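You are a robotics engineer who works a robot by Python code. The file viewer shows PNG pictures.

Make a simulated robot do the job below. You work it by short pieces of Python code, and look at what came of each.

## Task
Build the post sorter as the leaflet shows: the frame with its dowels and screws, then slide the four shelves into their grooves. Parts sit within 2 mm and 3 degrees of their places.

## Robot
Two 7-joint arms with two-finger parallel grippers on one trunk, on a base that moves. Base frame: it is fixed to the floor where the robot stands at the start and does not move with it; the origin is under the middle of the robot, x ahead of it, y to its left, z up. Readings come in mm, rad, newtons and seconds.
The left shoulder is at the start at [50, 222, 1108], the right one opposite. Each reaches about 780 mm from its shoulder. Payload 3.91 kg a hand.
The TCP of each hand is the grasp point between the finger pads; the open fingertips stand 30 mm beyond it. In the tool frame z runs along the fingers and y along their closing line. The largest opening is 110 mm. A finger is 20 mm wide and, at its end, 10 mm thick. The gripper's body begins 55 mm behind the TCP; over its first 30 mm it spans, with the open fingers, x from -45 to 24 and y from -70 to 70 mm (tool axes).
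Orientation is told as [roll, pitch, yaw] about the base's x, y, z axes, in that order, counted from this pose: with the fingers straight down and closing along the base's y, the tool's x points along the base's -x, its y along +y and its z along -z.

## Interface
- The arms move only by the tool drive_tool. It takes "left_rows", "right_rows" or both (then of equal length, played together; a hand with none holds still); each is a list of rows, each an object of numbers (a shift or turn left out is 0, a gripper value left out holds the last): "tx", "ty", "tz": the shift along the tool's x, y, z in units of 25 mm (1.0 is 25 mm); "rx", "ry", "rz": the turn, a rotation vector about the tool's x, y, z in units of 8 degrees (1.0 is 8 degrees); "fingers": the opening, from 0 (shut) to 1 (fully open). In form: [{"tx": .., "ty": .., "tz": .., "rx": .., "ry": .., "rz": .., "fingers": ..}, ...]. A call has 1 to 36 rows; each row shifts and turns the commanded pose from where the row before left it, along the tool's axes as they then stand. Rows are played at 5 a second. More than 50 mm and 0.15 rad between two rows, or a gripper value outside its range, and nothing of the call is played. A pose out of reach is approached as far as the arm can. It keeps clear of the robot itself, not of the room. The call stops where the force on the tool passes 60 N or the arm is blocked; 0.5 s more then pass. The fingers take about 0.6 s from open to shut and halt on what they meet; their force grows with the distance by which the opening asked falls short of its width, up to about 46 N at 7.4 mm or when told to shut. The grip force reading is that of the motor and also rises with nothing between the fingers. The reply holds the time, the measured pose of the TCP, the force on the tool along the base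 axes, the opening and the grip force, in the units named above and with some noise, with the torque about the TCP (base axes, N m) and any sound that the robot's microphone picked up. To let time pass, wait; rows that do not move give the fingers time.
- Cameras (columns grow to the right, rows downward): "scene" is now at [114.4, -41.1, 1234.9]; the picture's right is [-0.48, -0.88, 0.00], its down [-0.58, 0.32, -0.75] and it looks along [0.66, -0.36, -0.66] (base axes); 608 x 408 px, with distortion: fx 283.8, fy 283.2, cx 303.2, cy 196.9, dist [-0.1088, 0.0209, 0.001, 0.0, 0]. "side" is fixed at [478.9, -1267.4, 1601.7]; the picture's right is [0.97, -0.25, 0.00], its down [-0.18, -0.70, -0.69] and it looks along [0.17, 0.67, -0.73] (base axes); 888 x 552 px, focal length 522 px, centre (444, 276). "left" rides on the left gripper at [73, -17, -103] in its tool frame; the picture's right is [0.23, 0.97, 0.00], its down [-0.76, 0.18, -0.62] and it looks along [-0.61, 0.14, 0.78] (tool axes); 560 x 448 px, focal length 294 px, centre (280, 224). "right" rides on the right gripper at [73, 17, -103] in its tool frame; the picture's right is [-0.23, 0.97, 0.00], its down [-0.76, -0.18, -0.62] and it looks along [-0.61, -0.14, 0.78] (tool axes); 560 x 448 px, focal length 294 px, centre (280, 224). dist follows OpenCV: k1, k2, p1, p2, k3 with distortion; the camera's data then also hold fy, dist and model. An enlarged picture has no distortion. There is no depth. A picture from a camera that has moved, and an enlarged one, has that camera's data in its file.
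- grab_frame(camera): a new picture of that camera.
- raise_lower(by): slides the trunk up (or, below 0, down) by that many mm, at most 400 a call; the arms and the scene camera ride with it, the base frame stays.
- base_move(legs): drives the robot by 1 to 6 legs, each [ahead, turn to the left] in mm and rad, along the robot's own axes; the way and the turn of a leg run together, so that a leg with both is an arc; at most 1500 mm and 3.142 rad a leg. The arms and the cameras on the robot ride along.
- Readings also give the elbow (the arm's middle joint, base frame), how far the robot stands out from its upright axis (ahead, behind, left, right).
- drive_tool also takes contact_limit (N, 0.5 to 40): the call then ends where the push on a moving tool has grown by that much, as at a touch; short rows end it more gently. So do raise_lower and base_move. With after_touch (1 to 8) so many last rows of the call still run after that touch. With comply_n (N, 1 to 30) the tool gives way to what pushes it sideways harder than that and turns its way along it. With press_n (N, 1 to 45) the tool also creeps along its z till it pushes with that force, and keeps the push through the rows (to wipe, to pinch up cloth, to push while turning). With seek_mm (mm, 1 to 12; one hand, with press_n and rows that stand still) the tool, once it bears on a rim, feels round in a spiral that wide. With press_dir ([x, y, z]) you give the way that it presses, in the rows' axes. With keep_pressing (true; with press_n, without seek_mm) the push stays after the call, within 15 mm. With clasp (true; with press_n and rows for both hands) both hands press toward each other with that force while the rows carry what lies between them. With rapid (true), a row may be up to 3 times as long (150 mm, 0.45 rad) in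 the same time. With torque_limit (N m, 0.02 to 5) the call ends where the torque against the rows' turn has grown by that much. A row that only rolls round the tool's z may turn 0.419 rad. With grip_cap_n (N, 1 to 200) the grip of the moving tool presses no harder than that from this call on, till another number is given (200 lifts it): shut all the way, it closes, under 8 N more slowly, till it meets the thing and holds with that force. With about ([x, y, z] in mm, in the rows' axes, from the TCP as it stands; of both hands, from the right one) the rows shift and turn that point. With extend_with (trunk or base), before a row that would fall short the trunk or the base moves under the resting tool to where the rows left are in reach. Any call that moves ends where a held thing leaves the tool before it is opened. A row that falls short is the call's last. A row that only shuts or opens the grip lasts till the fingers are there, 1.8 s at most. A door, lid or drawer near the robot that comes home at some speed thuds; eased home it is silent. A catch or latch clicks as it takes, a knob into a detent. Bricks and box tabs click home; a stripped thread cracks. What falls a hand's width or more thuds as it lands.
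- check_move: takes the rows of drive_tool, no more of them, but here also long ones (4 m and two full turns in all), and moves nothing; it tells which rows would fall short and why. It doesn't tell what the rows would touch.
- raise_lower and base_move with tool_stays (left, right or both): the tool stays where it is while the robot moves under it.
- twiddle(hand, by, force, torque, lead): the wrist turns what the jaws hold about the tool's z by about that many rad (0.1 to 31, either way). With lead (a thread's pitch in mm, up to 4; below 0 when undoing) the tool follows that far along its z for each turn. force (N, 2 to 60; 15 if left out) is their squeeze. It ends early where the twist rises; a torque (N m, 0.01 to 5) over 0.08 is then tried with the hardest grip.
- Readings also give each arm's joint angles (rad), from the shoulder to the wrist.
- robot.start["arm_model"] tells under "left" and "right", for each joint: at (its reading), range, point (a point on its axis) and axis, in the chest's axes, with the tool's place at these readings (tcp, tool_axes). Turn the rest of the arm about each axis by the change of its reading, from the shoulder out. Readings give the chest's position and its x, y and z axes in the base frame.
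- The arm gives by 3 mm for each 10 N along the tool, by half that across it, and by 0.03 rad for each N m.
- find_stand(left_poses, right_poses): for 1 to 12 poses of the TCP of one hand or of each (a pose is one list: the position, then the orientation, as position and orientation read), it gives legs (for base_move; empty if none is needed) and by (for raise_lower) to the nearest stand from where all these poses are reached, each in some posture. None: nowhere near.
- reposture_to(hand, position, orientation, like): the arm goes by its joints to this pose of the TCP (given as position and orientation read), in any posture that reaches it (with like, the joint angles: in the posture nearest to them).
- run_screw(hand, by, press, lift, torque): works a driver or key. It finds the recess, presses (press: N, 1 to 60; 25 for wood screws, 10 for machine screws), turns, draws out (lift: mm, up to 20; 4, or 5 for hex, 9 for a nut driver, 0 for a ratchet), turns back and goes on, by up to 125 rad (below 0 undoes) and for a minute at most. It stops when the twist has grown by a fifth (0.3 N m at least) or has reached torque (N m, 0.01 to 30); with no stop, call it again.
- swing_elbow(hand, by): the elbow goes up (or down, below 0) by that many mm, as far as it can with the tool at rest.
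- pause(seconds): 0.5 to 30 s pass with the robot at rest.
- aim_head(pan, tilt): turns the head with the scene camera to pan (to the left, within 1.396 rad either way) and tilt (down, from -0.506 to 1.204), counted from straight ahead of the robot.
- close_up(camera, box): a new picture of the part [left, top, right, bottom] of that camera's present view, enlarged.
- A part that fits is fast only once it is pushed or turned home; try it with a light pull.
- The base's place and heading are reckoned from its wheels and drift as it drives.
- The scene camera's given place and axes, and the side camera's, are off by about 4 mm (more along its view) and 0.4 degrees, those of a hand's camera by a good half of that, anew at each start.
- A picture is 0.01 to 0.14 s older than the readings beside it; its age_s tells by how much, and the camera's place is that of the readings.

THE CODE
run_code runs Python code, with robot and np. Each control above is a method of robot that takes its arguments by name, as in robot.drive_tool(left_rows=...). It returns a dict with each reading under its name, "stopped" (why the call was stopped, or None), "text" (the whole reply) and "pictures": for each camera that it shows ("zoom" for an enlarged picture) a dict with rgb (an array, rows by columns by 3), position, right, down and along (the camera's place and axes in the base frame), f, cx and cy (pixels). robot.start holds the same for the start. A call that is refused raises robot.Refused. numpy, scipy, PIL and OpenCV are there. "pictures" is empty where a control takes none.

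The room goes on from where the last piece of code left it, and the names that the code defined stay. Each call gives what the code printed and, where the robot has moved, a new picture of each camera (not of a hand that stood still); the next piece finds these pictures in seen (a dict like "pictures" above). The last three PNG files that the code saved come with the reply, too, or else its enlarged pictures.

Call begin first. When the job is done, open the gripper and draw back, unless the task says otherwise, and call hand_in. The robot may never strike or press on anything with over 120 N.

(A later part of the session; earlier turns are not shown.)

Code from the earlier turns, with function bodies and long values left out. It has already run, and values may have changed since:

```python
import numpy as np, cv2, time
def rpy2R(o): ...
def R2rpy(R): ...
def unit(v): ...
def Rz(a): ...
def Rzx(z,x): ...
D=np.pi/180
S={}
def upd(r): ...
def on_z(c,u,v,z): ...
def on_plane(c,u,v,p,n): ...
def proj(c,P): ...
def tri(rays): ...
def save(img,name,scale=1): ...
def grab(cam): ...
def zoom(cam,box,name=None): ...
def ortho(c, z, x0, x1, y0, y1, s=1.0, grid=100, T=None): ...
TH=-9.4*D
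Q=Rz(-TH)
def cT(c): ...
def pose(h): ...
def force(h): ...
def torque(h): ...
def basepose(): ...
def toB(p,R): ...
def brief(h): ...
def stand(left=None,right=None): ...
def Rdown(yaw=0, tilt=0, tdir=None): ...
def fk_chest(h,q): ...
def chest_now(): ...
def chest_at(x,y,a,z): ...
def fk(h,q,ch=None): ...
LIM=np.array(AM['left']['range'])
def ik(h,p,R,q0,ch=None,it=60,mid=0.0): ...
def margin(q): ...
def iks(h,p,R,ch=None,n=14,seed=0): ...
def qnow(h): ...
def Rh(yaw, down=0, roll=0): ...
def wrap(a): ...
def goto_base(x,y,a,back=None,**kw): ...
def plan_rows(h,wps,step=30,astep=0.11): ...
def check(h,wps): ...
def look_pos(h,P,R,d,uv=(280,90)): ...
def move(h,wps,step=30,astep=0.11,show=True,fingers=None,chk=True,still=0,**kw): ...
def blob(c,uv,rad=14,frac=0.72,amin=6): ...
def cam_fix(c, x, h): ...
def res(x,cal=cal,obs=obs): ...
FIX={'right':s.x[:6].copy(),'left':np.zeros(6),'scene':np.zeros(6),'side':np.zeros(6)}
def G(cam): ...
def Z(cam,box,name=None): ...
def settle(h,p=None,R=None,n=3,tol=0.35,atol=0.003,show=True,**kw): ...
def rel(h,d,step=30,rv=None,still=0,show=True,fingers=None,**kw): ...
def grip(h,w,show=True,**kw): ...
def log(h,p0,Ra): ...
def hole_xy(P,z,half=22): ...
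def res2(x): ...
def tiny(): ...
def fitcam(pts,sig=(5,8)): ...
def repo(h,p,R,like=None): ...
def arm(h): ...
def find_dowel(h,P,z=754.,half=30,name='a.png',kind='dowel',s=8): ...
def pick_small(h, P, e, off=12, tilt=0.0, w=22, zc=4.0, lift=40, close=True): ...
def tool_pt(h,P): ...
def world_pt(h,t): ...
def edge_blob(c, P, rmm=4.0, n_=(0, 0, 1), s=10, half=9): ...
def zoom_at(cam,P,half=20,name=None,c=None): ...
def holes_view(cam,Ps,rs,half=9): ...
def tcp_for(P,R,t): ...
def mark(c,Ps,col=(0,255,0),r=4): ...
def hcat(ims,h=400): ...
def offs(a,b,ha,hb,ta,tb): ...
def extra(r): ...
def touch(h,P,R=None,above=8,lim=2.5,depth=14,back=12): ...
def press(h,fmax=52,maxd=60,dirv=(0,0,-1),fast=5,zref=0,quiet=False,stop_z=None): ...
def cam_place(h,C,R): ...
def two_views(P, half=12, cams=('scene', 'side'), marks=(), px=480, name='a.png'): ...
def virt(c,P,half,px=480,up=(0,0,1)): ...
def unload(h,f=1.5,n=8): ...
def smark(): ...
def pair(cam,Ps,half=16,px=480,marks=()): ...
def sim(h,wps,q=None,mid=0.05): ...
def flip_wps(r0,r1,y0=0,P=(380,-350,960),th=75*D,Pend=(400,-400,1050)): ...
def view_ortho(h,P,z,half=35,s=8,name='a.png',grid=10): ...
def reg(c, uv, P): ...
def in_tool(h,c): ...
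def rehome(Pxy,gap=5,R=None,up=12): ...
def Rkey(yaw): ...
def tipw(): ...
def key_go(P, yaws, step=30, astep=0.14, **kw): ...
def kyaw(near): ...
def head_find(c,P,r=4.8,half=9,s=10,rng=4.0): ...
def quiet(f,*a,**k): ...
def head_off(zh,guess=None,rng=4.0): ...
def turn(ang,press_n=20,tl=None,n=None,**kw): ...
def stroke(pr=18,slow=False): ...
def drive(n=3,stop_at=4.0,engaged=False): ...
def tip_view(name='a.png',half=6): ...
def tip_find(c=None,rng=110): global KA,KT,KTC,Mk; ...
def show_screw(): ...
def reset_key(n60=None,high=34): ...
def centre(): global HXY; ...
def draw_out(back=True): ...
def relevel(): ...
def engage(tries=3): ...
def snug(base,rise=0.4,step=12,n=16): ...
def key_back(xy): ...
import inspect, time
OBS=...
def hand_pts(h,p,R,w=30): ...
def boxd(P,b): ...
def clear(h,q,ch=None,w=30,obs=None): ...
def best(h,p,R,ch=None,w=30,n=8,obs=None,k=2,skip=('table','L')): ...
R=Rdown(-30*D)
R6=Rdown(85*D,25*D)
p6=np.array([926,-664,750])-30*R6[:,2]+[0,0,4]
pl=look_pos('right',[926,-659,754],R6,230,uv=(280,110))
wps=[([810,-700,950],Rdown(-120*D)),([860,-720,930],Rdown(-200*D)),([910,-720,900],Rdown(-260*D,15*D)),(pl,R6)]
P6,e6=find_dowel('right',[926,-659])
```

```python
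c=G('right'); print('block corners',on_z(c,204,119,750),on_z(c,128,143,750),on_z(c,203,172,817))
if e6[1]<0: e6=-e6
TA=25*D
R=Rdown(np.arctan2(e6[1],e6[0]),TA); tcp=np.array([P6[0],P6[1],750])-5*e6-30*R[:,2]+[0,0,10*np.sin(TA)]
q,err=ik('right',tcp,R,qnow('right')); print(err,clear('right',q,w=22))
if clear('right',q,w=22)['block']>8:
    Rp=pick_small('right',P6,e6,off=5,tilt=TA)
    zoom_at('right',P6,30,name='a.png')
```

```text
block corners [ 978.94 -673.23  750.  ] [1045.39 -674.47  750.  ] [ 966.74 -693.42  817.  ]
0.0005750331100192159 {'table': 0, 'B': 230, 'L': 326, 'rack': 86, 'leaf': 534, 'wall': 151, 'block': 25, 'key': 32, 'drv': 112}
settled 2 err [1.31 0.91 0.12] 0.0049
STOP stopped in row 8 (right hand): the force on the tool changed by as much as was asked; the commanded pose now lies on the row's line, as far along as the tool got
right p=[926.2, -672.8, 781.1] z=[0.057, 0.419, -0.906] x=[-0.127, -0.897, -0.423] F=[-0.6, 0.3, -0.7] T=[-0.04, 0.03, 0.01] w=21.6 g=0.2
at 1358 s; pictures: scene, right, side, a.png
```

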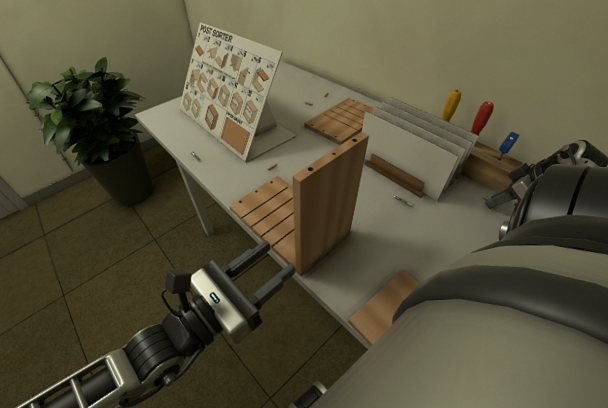

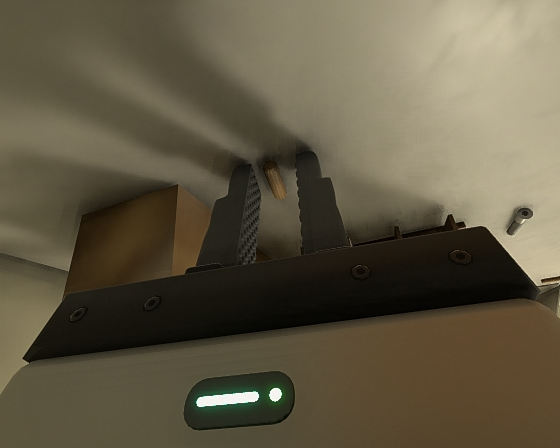

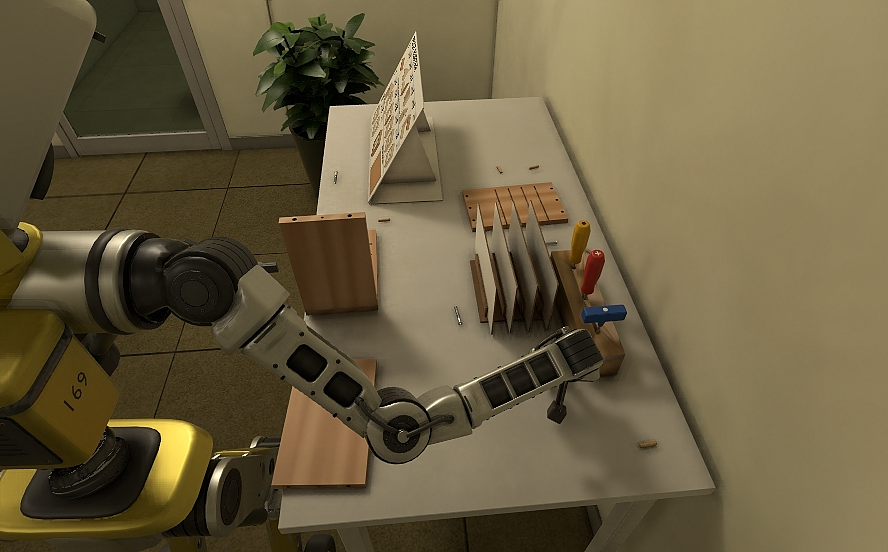

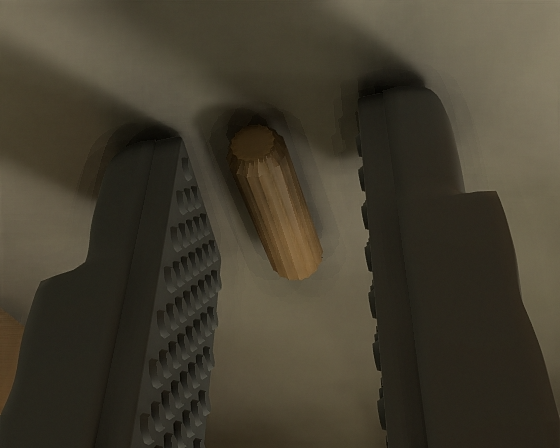

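```python
def close_small(P,e,L=15,lift=60):
    t=tool_pt('right',P); dv=pose('right')[1].T@np.array(e); 
    grip('right',0); zoom_at('right',P,25,name='a.png')
    t[1]=0; dv[1]=0; dv=unit(dv); tip=t+L*dv
    rel('right',[0,0,lift],step=12)
    print('centre',np.round(t,1),'dir',np.round(dv,3),'tip',np.round(tip,1)); zoom_at('right',world_pt('right',t),25,name='b.png')
    return tip,dv
TIP,DV=close_small(P6,e6)
```

```text
right p=[926.2, -672.8, 781.3] z=[0.057, 0.419, -0.906] x=[-0.127, -0.897, -0.423] F=[0.4, -0.1, 0.6] T=[-0.01, -0.01, 0.0] w=6.0 g=45.8
right p=[925.2, -673.3, 843.5] z=[0.057, 0.419, -0.906] x=[-0.127, -0.897, -0.423] F=[0.4, -0.0, 0.4] T=[-0.03, -0.0, 0.01] w=6.0 g=46.2
centre [-3.9  0.  31.8] dir [-0.91  0.    0.42] tip [-17.5   0.   38.1]
at 1360 s; pictures: scene, right, side, a.png, b.png
```

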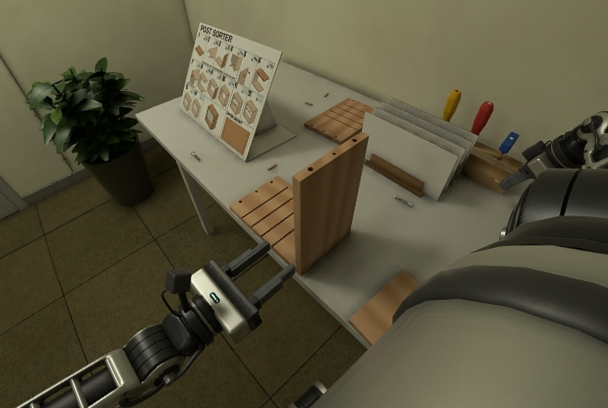

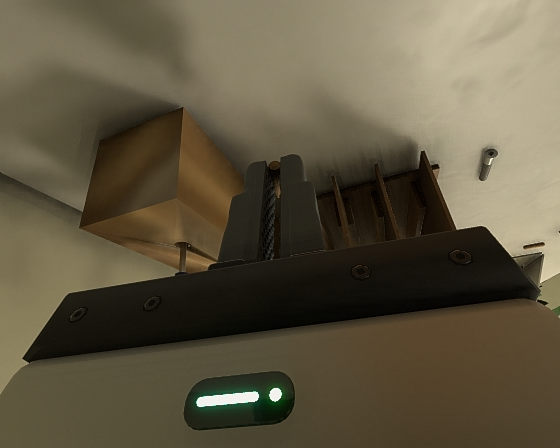

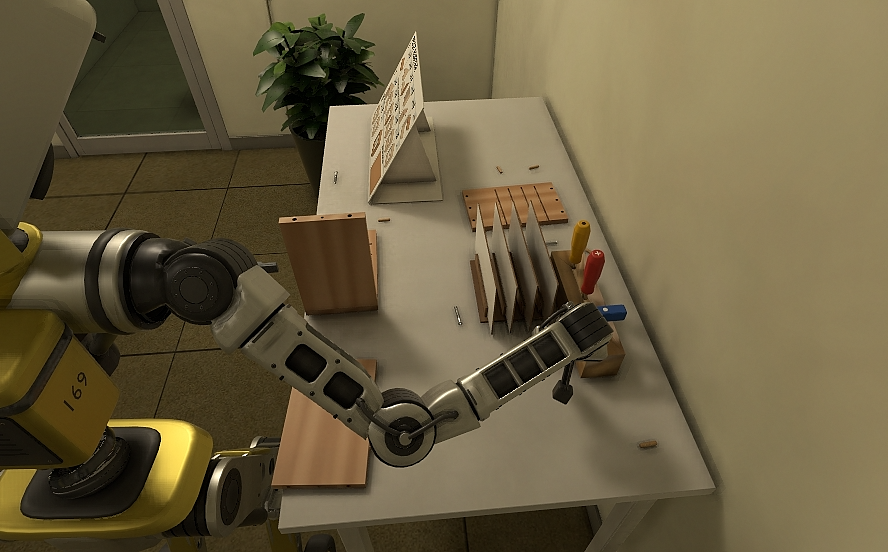

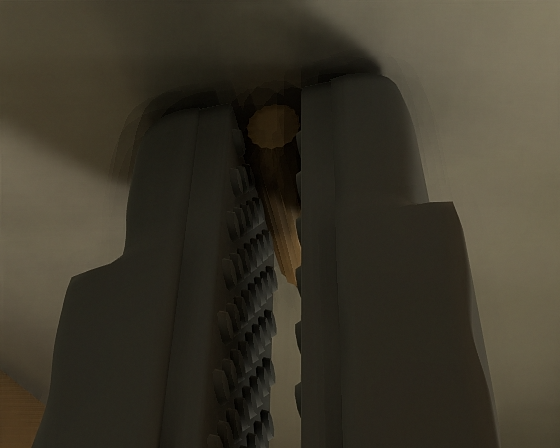

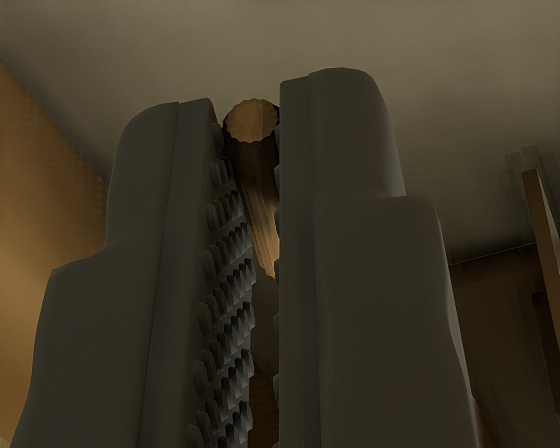

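```python
print({k:(np.round(v,1).tolist() if isinstance(v,(list,np.ndarray,float)) else v) for k,v in S.items() if k not in ('pictures','text','arm_model') and 'joint' not in k})
for b in ((100,-130,0,1140),(100,-130,20*D,1140),(60,-200,0,1100)):
    ch=chest_at(*b); print(b)
    R=Rdown(0,25*D); print(' pick',best('right',np.array([615,-182,750])-30*R[:,2]+[0,0,4],R,ch,k=1))
    for yaw in (0,20):
      for P in ([480,-234,765],[574,-233,765]):
        R=Rh(yaw*D,25*D); p=tcp_for(P,R,TIP); print(' ',yaw,P,best('right',p,R,ch,k=1))
    print(' press',best('right',np.array([574,-233,815]),Rdown(0),ch,k=1))
```

```text
{'stopped': None, 't': 1360.3, 'left_position': [305.1, -517.4, 859.7], 'left_orientation': [1.9, 1.6, -1.4], 'left_ft_force': [-0.4, -0.4, -0.3], 'left_torque': [0.0, -0.0, 0.0], 'left_grip_width': 50.0, 'left_grip_force': 0.1, 'left_elbow': [-154.3, -462.0, 946.5], 'right_position': [802.8, -815.4, 843.5], 'right_orientation': [0.0, -0.4, 1.3], 'right_ft_force': [0.4, -0.1, 0.4], 'right_torque': [-0.0, 0.0, 0.0], 'right_grip_width': 6.0, 'right_grip_force': 46.2, 'right_elbow': [500.4, -947.1, 968.4], 'trunk travel left (down, up)': [-381.0, 101.0], 'robot x, y, heading': [86.2, -786.1, 1.3], 'stands out': [365.0, 293.0, 369.0, 762.0], 'chest position': [83.1, -784.8, 1139.4], 'chest axes': [[0.2, 1.0, 0.0], [-1.0, 0.2, 0.0], [0.0, 0.0, 1.0]], 'head pan, tilt': [-0.7, 0.8], 'stops so far': '3, the hardest at 65 N', 'stopped in leg 2': "the robot was blocked (the scanner: something stands in the base's way); the commanded pose is now the measured one", 'left_mean force': [-0.4, 0.0, -0.0], 'right_mean force': [0.2, -0.0, 0.3], 'stopped in row 16 (right hand)': "the force on the tool changed by as much as was asked; the commanded pose now lies on the row's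 line, as far along as the tool got", 'stopped in row 11 (right hand)': "the force on the tool changed by as much as was asked; the commanded pose now lies on the row's line, as far along as the tool got", 'stopped in row 11 (left hand)': "the force on the tool changed by as much as was asked; the commanded pose now lies on the row's line, as far along as the tool got", 'stopped in leg 1': "the robot was blocked (the scanner: something stands in the base's way); the commanded pose is now the measured one", 'stopped in row 10 (left hand)': "the force on the tool changed by as much as was asked; the commanded pose now lies on the row's line, as far along as the tool got", 'stopped in row 9 (right hand)': "the force on the tool changed by as much as was asked; the commanded pose now lies on the row's line, as far along as the tool got", 'stopped in row 10 (right hand)': "the force on the tool changed by as much as was asked; the commanded pose now lies on the row's line, as far along as the tool got", 'stopped in row 8 (right hand)': "the force on the tool changed by as much as was asked; the commanded pose now lies on the row's line, as far along as the tool got", 'stopped in row 9 (left hand)': "the force on the tool changed by as much as was asked; the commanded pose now lies on the row's line, as far along as the tool got", 'right hand out of reach, approached as far as the arm can': 'row 1', 'stopped in row 6 (right hand)': "the force on the tool changed by as much as was asked; the commanded pose now lies on the row's line, as far along as the tool got", 'stopped in row 2 (right hand)': 'the force on the tool passed its limit at 65 N (the readings are from after the stop); the commanded pose is now the measured one', 'the right forearm leant on something, up to 8 N':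 '', 'the right forearm leant on something, up to 10 N': '', 'the right forearm leant on something, up to 5 N': '', 'stopped in row 12 (left hand)': "the force on the tool changed by as much as was asked; the commanded pose now lies on the row's line, as far along as the tool got", 'turned': 1.9, 'stopped in row 15 (right hand)': "the force on the tool changed by as much as was asked; the commanded pose now lies on the row's line, as far along as the tool got", 'the right tool went since the first touch': [0.3, 1.4, 0.0], 'stopped in row 5 (right hand)': "the force on the tool changed by as much as was asked; the commanded pose now lies on the row's line, as far along as the tool got", 'stopped in row 4 (right hand)': "the force on the tool changed by as much as was asked; the commanded pose now lies on the row's line, as far along as the tool got", 'stopped in row 3 (right hand)': 'the torque grew by the amount asked; the commanded pose is now the measured one', 'stopped in row 8 (left hand)': "the force on the tool changed by as much as was asked; the commanded pose now lies on the row's line, as far along as the tool got", 'stopped in row 7 (left hand)': "the force on the tool changed by as much as was asked; the commanded pose now lies on the row's line, as far along as the tool got", 'stopped in row 26 (right hand)': "the force on the tool changed by as much as was asked; the commanded pose now lies on the row's line, as far along as the tool got"}
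(100, -130, 0, 1140)
 pick [([1.0, 0.36, -1.43, 1.53, 0.63, -1.32, 1.23], 0.68, {'table': 0, 'B': -2, 'L': 18, 'leaf': -7})]
  0 [480, -234, 765] [([-0.01, 0.56, -1.06, 2.14, -0.82, -1.22, -1.82], 0.37, {'table': 25, 'L': 10})]
  0 [574, -233, 765] [([0.34, 0.55, -1.14, 1.93, -0.56, -1.19, -1.76], 0.58, {'table': 25, 'L': 10})]
  20 [480, -234, 765] [([0.2, 0.87, -1.23, 2.19, -0.68, -0.91, -1.72], 0.32, {'table': 25, 'L': 10})]
  20 [574, -233, 765] [([0.53, 0.8, -1.32, 1.97, -0.45, -0.81, -1.71], 0.54, {'table': 25, 'B': 67, 'L': 10})]
 press [([1.36, 0.45, -1.71, 1.47, -1.74, 1.32, -2.09], 0.69, {'table': 35, 'B': 11, 'L': 20, 'leaf': 44})]
(100, -130, 0.3490658503988659, 1140)
 pick [([1.31, 0.81, -1.9, 1.87, -2.4, 1.17, -1.43], 0.47, {'table': 0, 'B': 10, 'L': 18, 'leaf': -7})]
  0 [480, -234, 765] [([-0.41, 0.65, -0.77, 2.27, -1.01, -1.31, -1.65], 0.24, {'table': 25, 'L': 10})]
  0 [574, -233, 765] [([-0.16, 0.69, -0.68, 2.14, -0.72, -1.22, -1.71], 0.37, {'table': 25, 'L': 10})]
  20 [480, -234, 765] [([-0.22, 1.08, -1.02, 2.31, -0.95, -1.13, -1.4], 0.2, {'table': 25, 'L': 10})]
  20 [574, -233, 765] [([-0.46, -0.22, 0.27, 2.16, 0.48, -0.63, 2.53], 0.18, {'table': 25, 'L': 10})]
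 press [([-1.11, 2.57, 0.38, 1.84, 1.85, -0.62, 1.22], 0.0, {'table': 35, 'L': 20, 'leaf': 44})]
(60, -200, 0, 1100)
 pick [([1.19, 0.11, -1.51, 1.25, 0.79, -1.3, 1.22], 0.51, {'table': 0, 'B': 4, 'L': 18, 'leaf': -7})]
  0 [480, -234, 765] [([0.18, 0.3, -1.1, 2.05, -0.73, -1.36, -1.99], 0.46, {'table': 25, 'L': 10})]
  0 [574, -233, 765] [([0.55, 0.33, -1.2, 1.81, -0.45, -1.32, -1.83], 0.69, {'table': 25, 'L': 10})]
  20 [480, -234, 765] [([0.54, 0.65, -1.41, 2.16, -0.45, -1.14, -1.81], 0.36, {'table': 25, 'L': 10})]
  20 [574, -233, 765] [([-0.09, -0.32, -0.18, 1.89, 0.04, -0.76, 2.74], 0.08, {'table': 25, 'L': 10})]
 press [([1.45, 0.19, -1.71, 1.17, -1.62, 1.37, -2.15], 0.59, {'table': 35, 'B': 4, 'L': 20, 'leaf': 44})]
at 1360 s; pictures: none, as the robot has not moved
```

```python
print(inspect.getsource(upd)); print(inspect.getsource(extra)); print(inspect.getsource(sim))
_upd0=upd
def upd(r):
    for k in r.keys():
        if 'leant' in k or 'sound' in k or 'heard' in k: print('!!',k,r[k])
    return _upd0(r)
move('left',[([320,-400,900],Rh(30*D))])
move('right',[([880,-720,950],Rdown(82*D,35*D))])
r=upd(robot.raise_lower(by=95)); print(brief('right')); arm('right')
print(check('right',[([850,-650,1150],Rh(82*D,20*D))])['text'])
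```

```text
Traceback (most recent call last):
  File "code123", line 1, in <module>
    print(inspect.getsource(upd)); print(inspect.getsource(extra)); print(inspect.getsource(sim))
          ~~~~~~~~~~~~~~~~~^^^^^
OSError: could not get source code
at 1360 s; pictures: none, as the robot has not moved
```

```python
_upd0=upd
def upd(r):
    for k in r.keys():
        if 'leant' in k or 'sound' in k or 'heard' in k: print('!!',k,r[k])
    return _upd0(r)
move('left',[([320,-400,900],Rh(30*D))])
move('right',[([880,-720,950],Rdown(82*D,35*D))])
r=upd(robot.raise_lower(by=95)); print(brief('right')); arm('right')
print(check('right',[([850,-650,1150],Rh(82*D,20*D))])['text'])
```

```text
left p=[318.1, -399.5, 899.9] z=[0.866, 0.499, -0.001] x=[0.0, 0.001, 1.0] F=[0.6, 0.9, -0.4] T=[0.02, 0.0, 0.0] w=50.0 g=0.0
right p=[879.6, -719.5, 948.8] z=[0.086, 0.566, -0.82] x=[-0.12, -0.811, -0.573] F=[-0.2, 0.1, -0.5] T=[-0.02, -0.0, 0.01] w=6.0 g=45.6
right p=[880.5, -721.1, 1044.3] z=[0.086, 0.566, -0.82] x=[-0.12, -0.811, -0.573] F=[1.2, 0.4, 0.1] T=[0.0, 0.0, -0.04] w=6.0 g=46.2
right q [-0.77  0.64  1.66  1.58 -1.75  1.74  2.25] elbow [ 620. -903. 1072.]
right hand would fall short: row 3, 4, 5, 6, 7 (row 3: joint 1, 7 at its end (1 is at the shoulder); short by 22.0 mm and 0.471 rad; another posture of the arm reaches the last pose; with extend_with the robot looks for a place from which the rows are in reach)
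at 1365 s; pictures: scene, right, left, side
```

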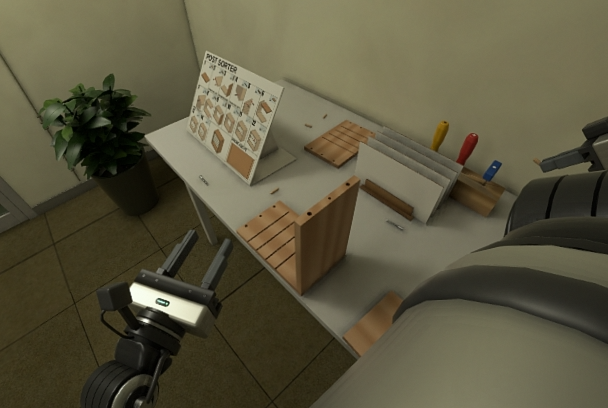

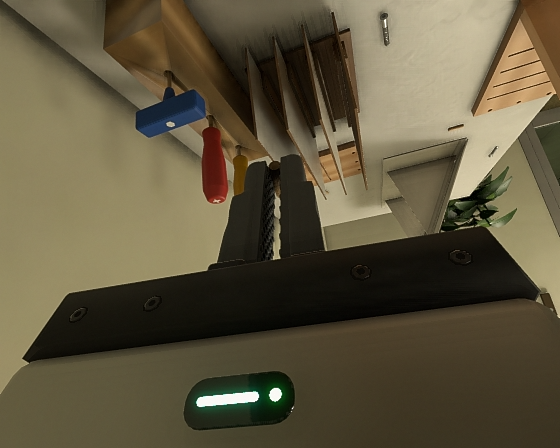

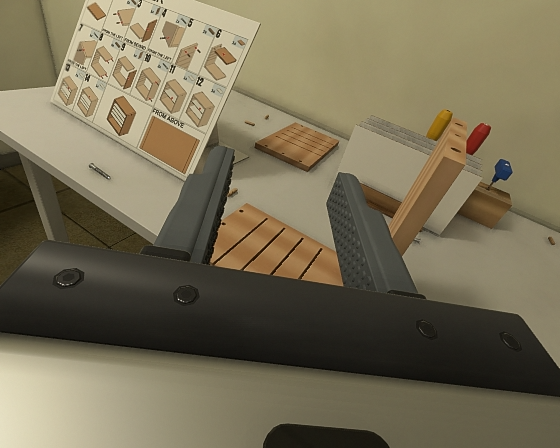

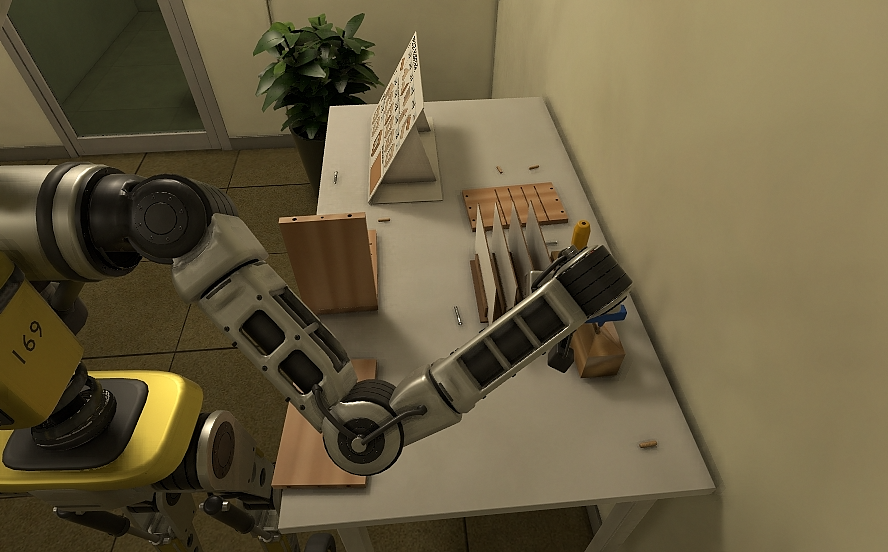

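```python
wps=[([880,-700,1050],Rdown(-200*D,10*D)),([860,-650,1060],Rdown(-100*D,10*D)),([820,-550,1090],Rdown(-10*D,20*D)),([720,-380,1170],Rh(50*D,35*D)),([560,-280,1220],Rh(85*D,25*D))]
print(check('right',wps)['text']); q=sim('right',wps)
R=Rh(85*D,25*D); 
for q in iks('right',[560,-280,1220],R): 
    q0=qnow('right'); cl=[min(clear('right',q0+(q-q0)*t).values()) for t in np.linspace(0,1,12)]
    print(np.round(q,2),round(margin(q),2),np.round(fk('right',q)[2][3]),min(cl))
```

```text
every row is in reach
[ 880 -700 1050] [-1.02  0.99  1.49  1.39 -1.78  1.97  1.09] 0.0 elbow [ 685. -872. 1155.]
[ 860 -650 1060] [-1.05  1.12  1.38  1.56 -1.87  2.01 -0.4 ] 0.4 elbow [ 704. -845. 1173.]
[ 820 -550 1090] [-0.9   1.23  1.22  1.89 -2.06  1.92 -1.59] 0.0 elbow [ 717. -810. 1177.]
[ 720 -380 1170] [-0.54  1.43  0.79  2.21 -2.39  1.43  1.12] 0.0 elbow [ 731. -754. 1200.]
[ 560 -280 1220] [-0.49  1.91  0.61  2.18 -2.33  0.83  1.29] 0.0 elbow [ 716. -683. 1323.]
[-0.32  2.03  0.38  2.18  0.78 -0.73 -1.71] 0.33 [ 702. -687. 1359.] 165
[ 1.5   1.35 -1.23  2.18 -2.33  1.07  1.  ] 0.33 [ 727. -665. 1233.] 99
[ 1.68  1.36 -1.44  2.18  0.81 -1.04 -2.1 ] 0.33 [ 727. -668. 1244.] 141
[ 0.87 -0.23  0.49  2.18 -0.09 -1.83  2.59] 0.17 [ 393. -491. 1058.] 2
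[ 2.64 -0.38  2.52  2.18 -0.81 -0.87  1.03] 0.02 [ 346. -573. 1470.] 7
at 1365 s; pictures: scene, side
```

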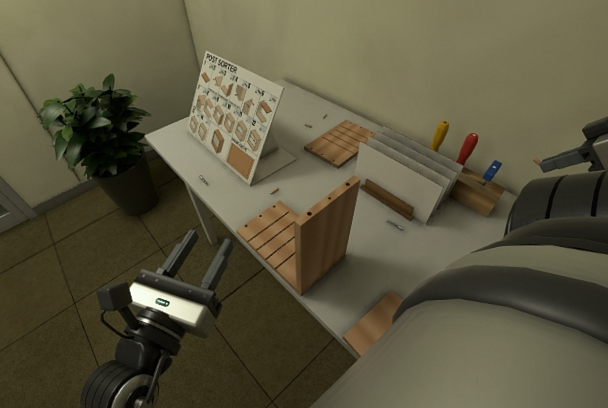

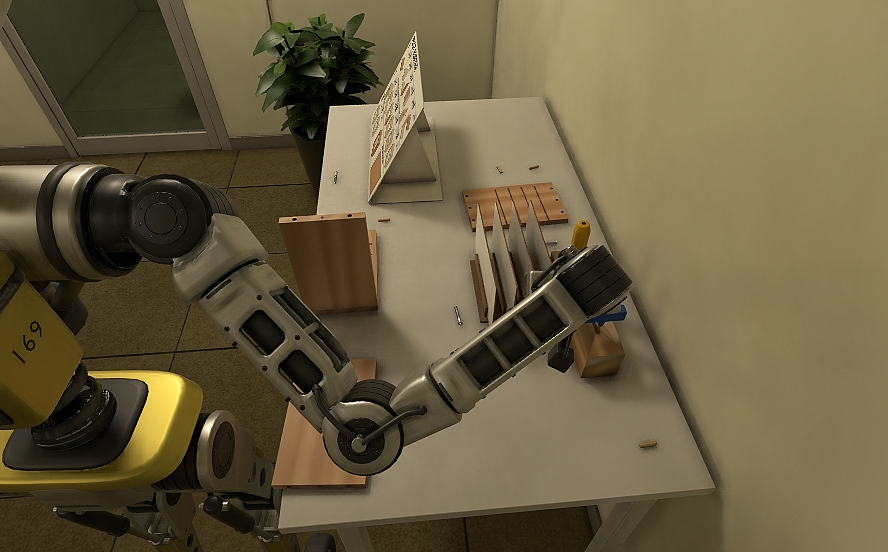

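```python
try:
    repo('right',[560,-280,1220],Rh(85*D,25*D),like=[1.68,1.36,-1.44,2.18,0.81,-1.04,-2.1])
except robot.Refused as e:
    print('refused',e); move('right',wps,step=40,astep=0.14)
arm('right'); print(clear('right',qnow('right')), S['stands out'])
```

```text
refused it found no way there; nothing moved
right p=[557.7, -278.1, 1217.7] z=[0.072, 0.903, -0.423] x=[0.033, 0.422, 0.906] F=[0.2, 0.5, 0.2] T=[0.01, -0.01, 0.03] w=6.0 g=46.1
right q [-0.7   1.85  0.85  2.18 -2.34  0.89  1.21] elbow [ 724. -678. 1297.]
{'table': 420, 'B': 221, 'L': 432, 'rack': 365, 'leaf': 219, 'wall': 362, 'block': 481, 'key': 421, 'drv': 388} [539.0, 293.0, 358.0, 573.0]
at 1378 s; pictures: scene, right, left, side
```

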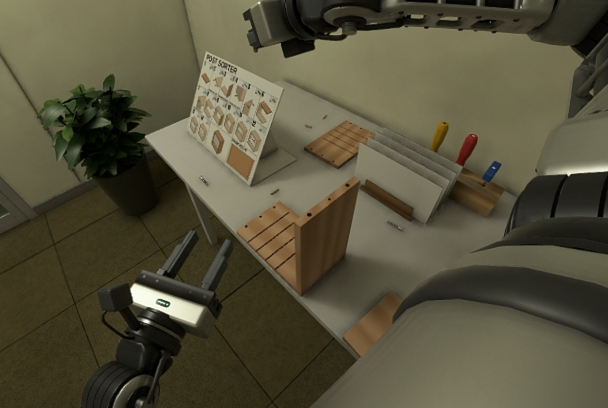

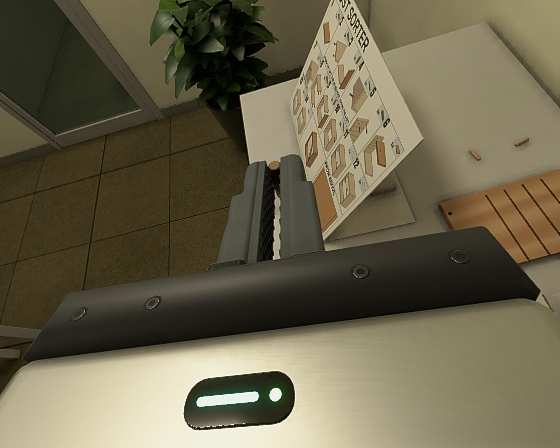

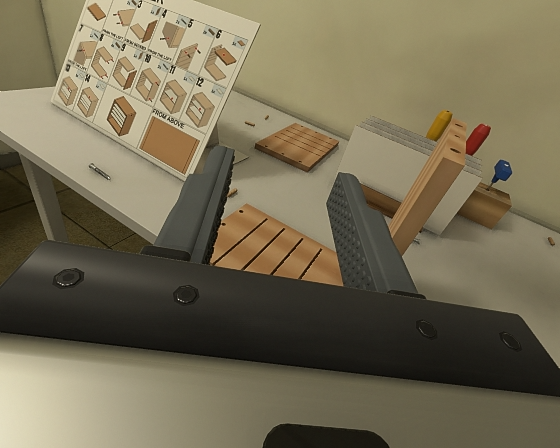

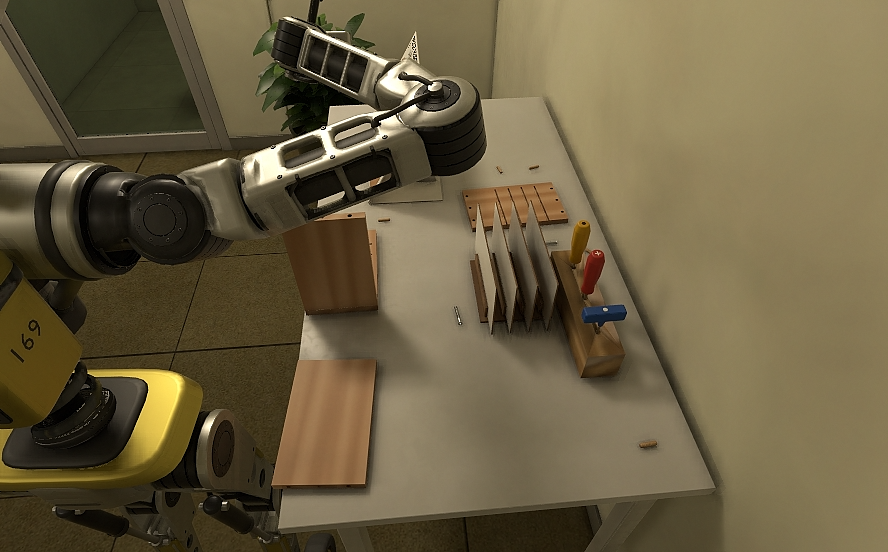

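```python
r=upd(robot.base_move(legs=[[200,0.1],[300,0.4],[220,0.1]])); print(r['stopped'],np.round(basepose(),3),extra(r))
if not r['stopped']:
    r=upd(robot.base_move(legs=[[0,float(-basepose()[2])]])); print(r['stopped'],np.round(basepose(),3),extra(r))
r=upd(robot.aim_head(pan=-0.35,tilt=0.85)); print(brief('left'),brief('right'))
```

```text
None [ 47.88 -64.55   2.09] []
None [ 47.89 -56.64   0.09] []
left p=[420.7, -109.9, 995.5] z=[0.636, -0.772, -0.0] x=[-0.0, -0.0, 1.0] F=[-0.4, 0.5, 0.1] T=[0.04, 0.03, 0.0] w=50.0 g=0.0 right p=[579.8, -327.8, 1218.0] z=[0.904, 0.08, -0.42] x=[0.419, 0.036, 0.907] F=[0.0, 0.5, -0.6] T=[0.0, 0.03, 0.01] w=6.0 g=46.0
at 1389 s; pictures: scene, right, left, side
```

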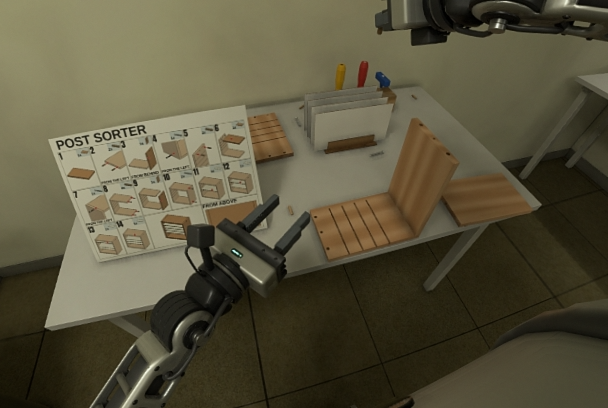

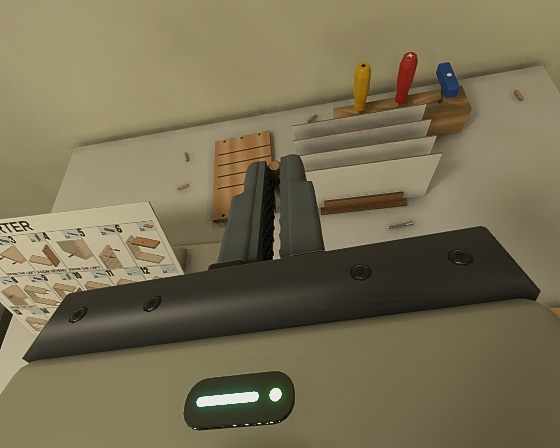

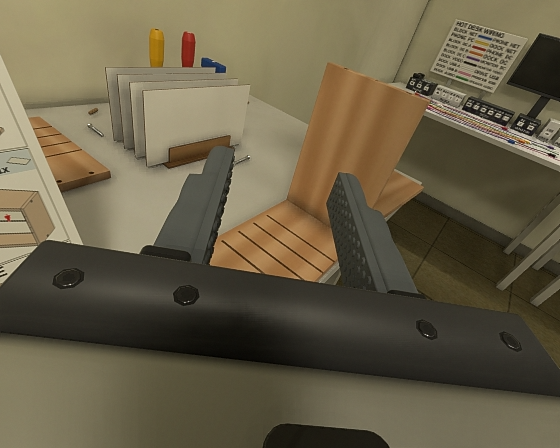

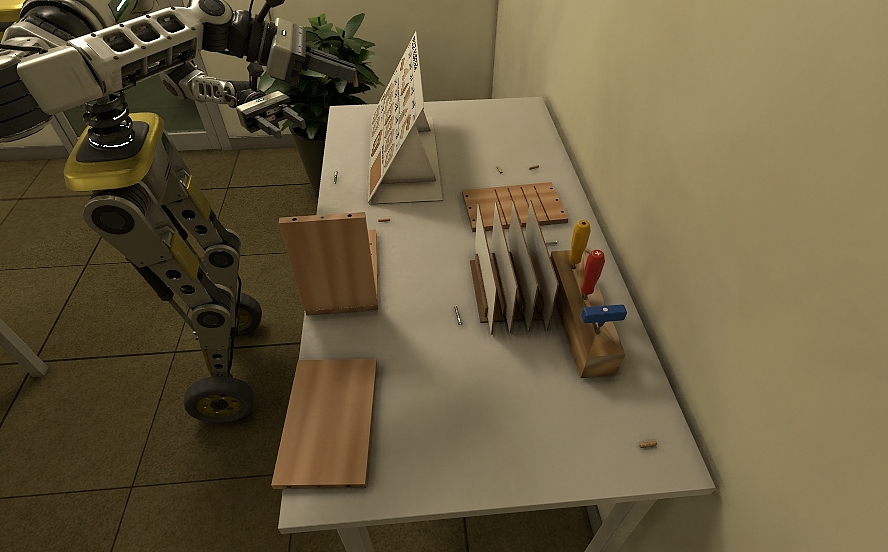

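```python
r=upd(robot.raise_lower(by=-90))
RL=Rh(-55*D,15*D); 
print(check('left',[([440,-70,850],RL)])['text'])
move('left',[([440,-70,850],RL)],fingers=1.0); arm('left')
HLt=np.array([[480.3,-233.9,764.7],[527.3,-233.6,764.7],[574.3,-233.3,764.7]])
cs=zoom_at('scene',HLt[1],70); cl=zoom_at('left',HLt[1],70)
save(np.hstack([cv2.resize(mark(cs,HLt,r=6),(668,448)),mark(cl,HLt,r=6)]),'a.png')
R=Rh(30*D,25*D)
for P in HLt[[0,2]]:
    print(check('right',[([500,-280,1080],Rh(15*D,25*D)),(tcp_for(P+[0,0,60],R,TIP),R),(tcp_for(P,R,TIP),R)])['text'])
    q=sim('right',[([500,-280,1080],Rh(15*D,25*D)),(tcp_for(P+[0,0,60],R,TIP),R),(tcp_for(P,R,TIP),R)]); print(clear('right',q))
```

```text
every row is in reach
left p=[439.2, -68.3, 849.8] z=[0.553, -0.791, -0.26] x=[0.149, -0.213, 0.966] F=[-0.0, 0.7, 0.3] T=[0.04, -0.0, 0.0] w=110.2 g=0.2
left q [ 0.19  0.46 -0.85  1.93 -2.36  0.41 -0.34] elbow [134. 287. 883.]
right hand would fall short: row 2, 3, 4 (row 2: joint 4 at its end (1 is at the shoulder); short by 78.0 mm and 0.087 rad; another posture of the arm reaches the last pose; with extend_with the robot looks for a place from which the rows are in reach)
[ 500 -280 1080] [-0.62  1.68  0.65  2.5  -2.53  0.88  1.25] 0.0 elbow [ 180. -569. 1174.]
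[ 457. -247.  857.] [-1.15  1.88  0.59  2.4  -2.86  0.75  2.12] 292.0 elbow [ 240. -549. 1173.]
[ 457. -247.  797.] [-1.15  2.57 -0.06  2.44 -2.86  1.91  3.  ] 610.6 elbow [ 365. -420. 1230.]
{'table': 151, 'B': 4, 'L': 138, 'rack': 371, 'leaf': 286, 'wall': 694, 'block': 538, 'key': 545, 'drv': 534}
right hand would fall short: row 2, 3, 4 (row 2: joint 1, 5 at its end (1 is at the shoulder); short by 46.0 mm and 0.052 rad; another posture of the arm reaches the last pose; with extend_with the robot looks for a place from which the rows are in reach)
[ 500 -280 1080] [-0.62  1.68  0.65  2.5  -2.53  0.88  1.25] 0.0 elbow [ 180. -569. 1174.]
[ 551. -247.  857.] [-1.15  1.77  1.09  2.19 -2.86  0.27  2.  ] 456.8 elbow [ 214. -559. 1169.]
[ 551. -247.  797.] [ 0.07  0.82 -0.54  1.79 -2.73  0.29  0.36] 0.0 elbow [ 165. -487.  939.]
{'table': 25, 'B': 70, 'L': 10, 'rack': 240, 'leaf': 92, 'wall': 559, 'block': 416, 'key': 505, 'drv': 437}
at 1391 s; pictures: scene, right, left, side, a.png
```

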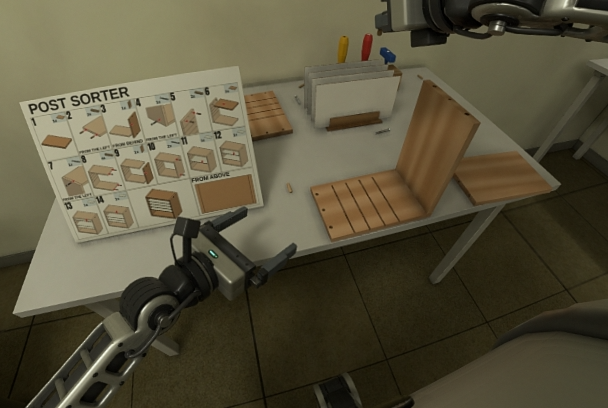

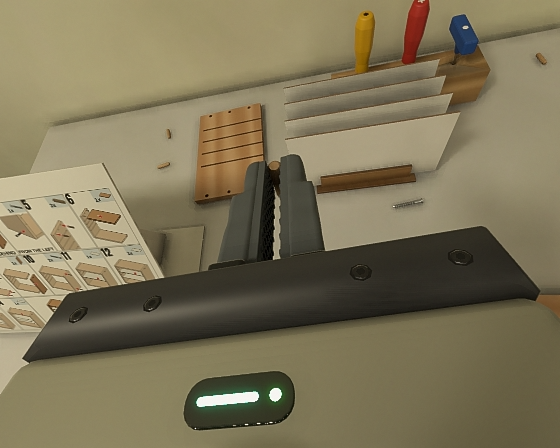

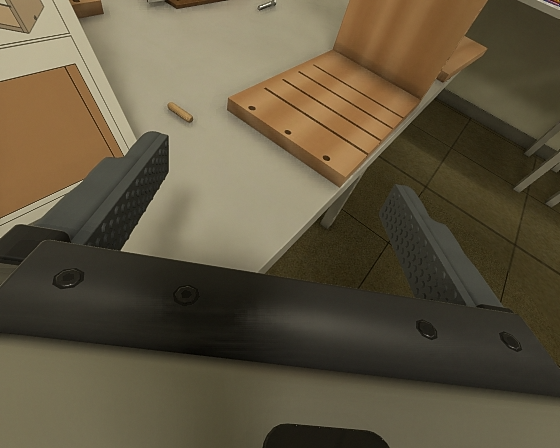

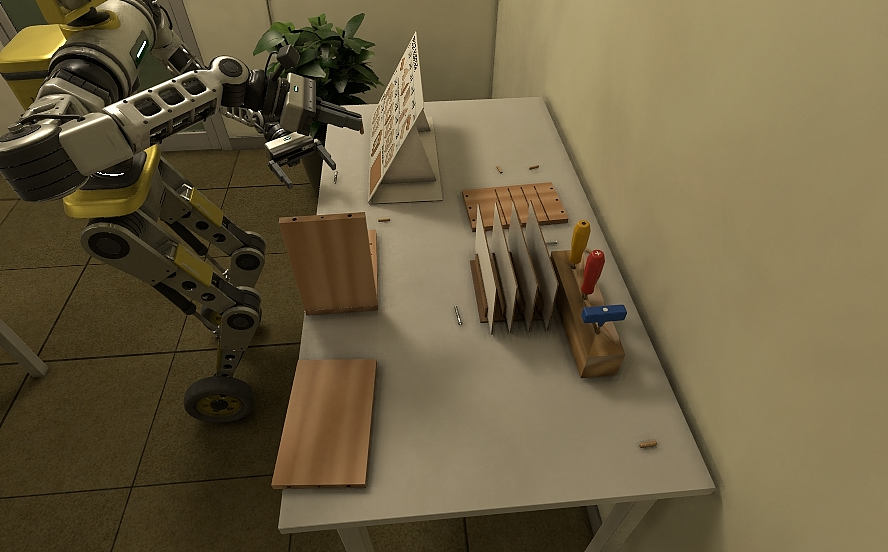

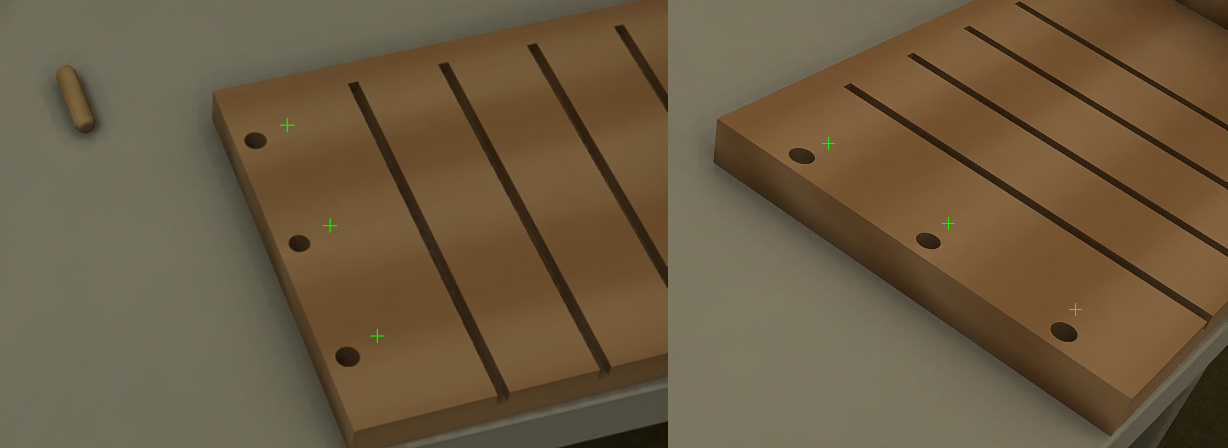

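```python
Q0=Q.copy(); TH0=TH; TO=np.zeros(3)
def cT(c,cam=None):
    c=dict(c)
    if c.get('T'): return c
    M,t=(Q0,np.zeros(3)) if cam=='side' else (Q,TO)
    for k in('position','right','down','along'): c[k]=M@np.array(c[k],float)
    c['position']=c['position']+t; c['T']=True; return c
def G(cam): return cam_fix(cT(grab(cam),cam),FIX[cam],cam)
def Z(cam,box,name=None):
    c=cam_fix(cT(zoom(cam,box),cam),FIX[cam],cam)
    if name: save(c,name)
    return c
def toB(p,R): return [float(v) for v in Q.T@(np.array(p,float)-TO)],[float(v) for v in R2rpy(Q.T@R)]
def pose(h): return Q@np.array(S[h+'_position'],float)+TO, Q@rpy2R(S[h+'_orientation'])
def basepose():
    x,y,a=S['robot x, y, heading']; p=Q@np.array([x,y,0])+TO; return p[0],p[1],a-TH
def chest_now(): return Q@np.array(S['chest position'])+TO, Q@np.array(S['chest axes']).T
def arm(h): print(h,'q',qnow(h),'elbow',np.round(Q@S[h+'_elbow']+TO))
def relocate(meas,ref,rot=False):
    global Q,TO,TH
    meas=np.atleast_2d(np.array(meas,float))[:,:2]; ref=np.atleast_2d(np.array(ref,float))[:,:2]; a=0.
    m=meas-meas.mean(0); r=ref-ref.mean(0)
    if len(m)>1: a=np.arctan2((m[:,0]*r[:,1]-m[:,1]*r[:,0]).sum(),(m*r).sum())
    print('angle',round(a/D,2))
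    if rot is False: a=0.
    elif rot is not True: a=rot
    M=Rz(a); t=np.r_[ref.mean(0),0]-M@np.r_[meas.mean(0),0]
    Q=M@Q; TO=M@TO+t; TH=TH-a; print('shift',np.round(ref.mean(0)-meas.mean(0),1),'TO',np.round(TO,1),'base',np.round(basepose(),2))
print(TH0/D, np.round(Q0,3))
g=HLt+[-4,11,0]
oL,im1=holes_view('left',g,[4,3.5,4]); oS,im2=holes_view('scene',g,[4,3.5,4]); save(np.vstack([im1,im2]),'a.png')
for a,b in zip(oL,oS): print(tri([a[:2],b[:2]]))
```

```text
-9.4 [[ 0.99 -0.16  0.  ]
 [ 0.16  0.99  0.  ]
 [ 0.    0.    1.  ]]
   left [ 477.4 -222.7  764.7] 4 0.05
   left [ 526.  -221.8  764.7] 3.7 0.05
   left [ 574.7 -221.   764.7] 4 0.05
   scene [ 475.5 -222.1  764.7] 3.8 0.05
   scene [ 522.6 -221.3  764.7] 3.3 0.05
   scene [ 570.5 -220.3  764.7] 3.8 0.05
(array([ 476.75, -222.54,  764.22]), [0.82, 0.82])
(array([ 525.03, -221.92,  763.7 ]), [1.37, 1.37])
(array([ 573.14, -220.67,  764.04]), [1.6, 1.6])
at 1391 s; pictures: a.png
```

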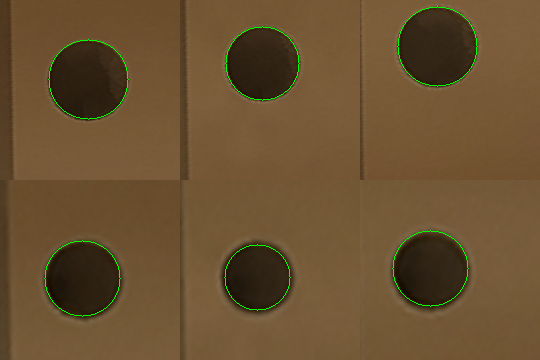

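```python
relocate([o[2] for o in oS],HLt,rot=-0.6*D)
R=Rh(25*D,25*D); pp=np.array([540,-260,1100.])
for q in iks('right',pp,R,n=20): print(np.round(q,2),round(margin(q),2),np.round(fk('right',q)[2][3]))
for P in HLt[[0,2]]: print(best('right',tcp_for(P,R,TIP),R,k=3))
def try_repo(h,p,R,like):
    try: repo(h,p,R,like); return True
    except robot.Refused as e: print('refused',e); return False
```

```text
angle -0.72
shift [  4.4 -12.4] TO [ 6.8 -6.9  0. ] base [ 54.08 -64.04   0.08]
[-0.63  1.86  0.68  2.32 -2.37  0.61  1.16] 0.19 [ 212. -562. 1217.]
[ 0.76  1.22 -0.52  2.32 -2.24  1.    0.68] 0.19 [ 231. -555. 1077.]
[-0.36  2.05  0.33  2.32  0.57 -0.47 -1.65] 0.19 [ 208. -542. 1274.]
[ 1.22  1.35 -1.05  2.32 -2.26  0.85  0.83] 0.19 [ 223. -566. 1128.]
[ 1.69  1.38 -1.56  2.32  0.86 -0.77 -2.22] 0.19 [ 219. -568. 1156.]
[ 0.63 -0.14  0.35  2.32  0.37 -1.93  2.72] 0.08 [ 306. -238.  919.]
[-0.24  2.52  0.    2.32  2.79  0.41  2.7 ] 0.04 [ 210. -452. 1378.]
[([0.05, 1.09, -0.95, 2.1, -0.69, -0.57, -1.56], 0.41, {'table': 25, 'L': 10}), ([0.6, 1.16, -1.59, 2.1, 2.35, 0.74, 1.88], 0.41, {'table': 25, 'L': 10}), ([-0.44, -0.01, 0.17, 2.1, -2.35, 0.73, -0.81], 0.39, {'table': 25, 'L': 10})]
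[([-0.12, 0.06, 0.12, 1.84, -2.43, 0.75, -0.7], 0.43, {'table': 25, 'L': 10}), ([0.47, 1.0, -1.17, 1.84, -0.47, -0.46, -1.6], 0.67, {'table': 25, 'B': 73, 'L': 10}), ([-0.09, -0.06, 0.22, 1.84, 0.71, -0.84, 2.3], 0.34, {'table': 25, 'L': 10})]
at 1391 s; pictures: none, as the robot has not moved
```

```python
def jpath(h,q1,q0=None,n=14,obs=None,w=30):
    q0=qnow(h) if q0 is None else q0; out={}; dev=0
    pa,pb=fk(h,q0)[0],fk(h,q1)[0]; ps=[]
    for t in np.linspace(0,1,n):
        q=q0+(np.array(q1)-q0)*t; p=fk(h,q)[0]; ps.append(p); u=np.clip((p-pa)@(pb-pa)/max(1,(pb-pa)@(pb-pa)),0,1); dev=max(dev,np.linalg.norm(p-pa-u*(pb-pa)))
        for k,v in clear(h,q,w=w,obs=obs).items(): out[k]=min(out.get(k,999),v)
    return {k:v for k,v in out.items() if v<100},round(dev),round(min(p[2] for p in ps)-min(pa[2],pb[2]))
def options(h,p,R,n=24,obs=None,w=30):
    out=[]
    for q in iks(h,p,R,n=n):
        j=jpath(h,q,obs=obs,w=w); print(np.round(q,2).tolist(),round(margin(q),2),np.round(fk(h,q)[2][3]),j); out.append(q)
    return out
qs=options('right',[560,-270,960],R)
```

```text
[0.09, 0.57, -0.01, 2.17, -2.48, 1.01, 0.02] 0.34 [ 173. -443.  898.] ({'B': -9}, 145, -4)
[1.1, 1.31, -1.46, 2.17, 0.21, -0.55, -1.9] 0.34 [ 228. -562. 1106.] ({'B': 48}, 54, 0)
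[-0.87, 2.26, 0.23, 2.17, -0.48, -0.65, -0.72] 0.29 [ 296. -501. 1256.] ({'B': 66, 'leaf': 65}, 103, 0)
[0.22, -0.15, 0.38, 2.17, 0.51, -1.44, 2.51] 0.26 [ 199. -245.  862.] ({'B': -33}, 244, -12)
[-0.85, 2.31, 0.19, 2.17, 2.63, 0.67, 2.51] 0.23 [ 302. -490. 1267.] ({'B': 66, 'leaf': 59}, 236, 0)
[2.06, -0.39, 2.56, 2.17, -0.52, -1.43, 0.65] 0.0 [ 365. -163. 1263.] ({'table': 70, 'B': -6, 'L': 66}, 749, -161)
[2.06, -0.39, 2.57, 2.17, 2.62, 1.43, -2.5] 0.0 [ 365. -164. 1264.] ({'table': 72, 'B': 20, 'L': 57}, 644, -156)
at 1391 s; pictures: none, as the robot has not moved
```

```python
move('right',[([575,-250,1120],Rh(20*D,25*D))])
pp=np.array([560,-240,1000.]); q1,e=ik('right',pp,R,[1.1,1.31,-1.46,2.17,0.21,-0.55,-1.9]); print(np.round(q1,2),jpath('right',q1))
if try_repo('right',pp,R,q1):
    p=look_pos('right',HLt[1],R,215,uv=(280,85)); print(p)
    q=sim('right',[(p,R),(tcp_for(HLt[2],R,TIP),R)]); print(clear('right',q))
```

```text
right p=[573.6, -248.3, 1120.8] z=[0.852, 0.31, -0.421] x=[0.395, 0.146, 0.907] F=[0.9, 0.1, -0.2] T=[0.01, 0.04, 0.01] w=6.0 g=46.3
[ 1.23  1.25 -1.46  2.23  0.37 -0.69 -1.98] ({'B': 76, 'leaf': 85}, 57, 0)
refused it found no way there; nothing moved
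at 1392 s; pictures: scene, right, side
```

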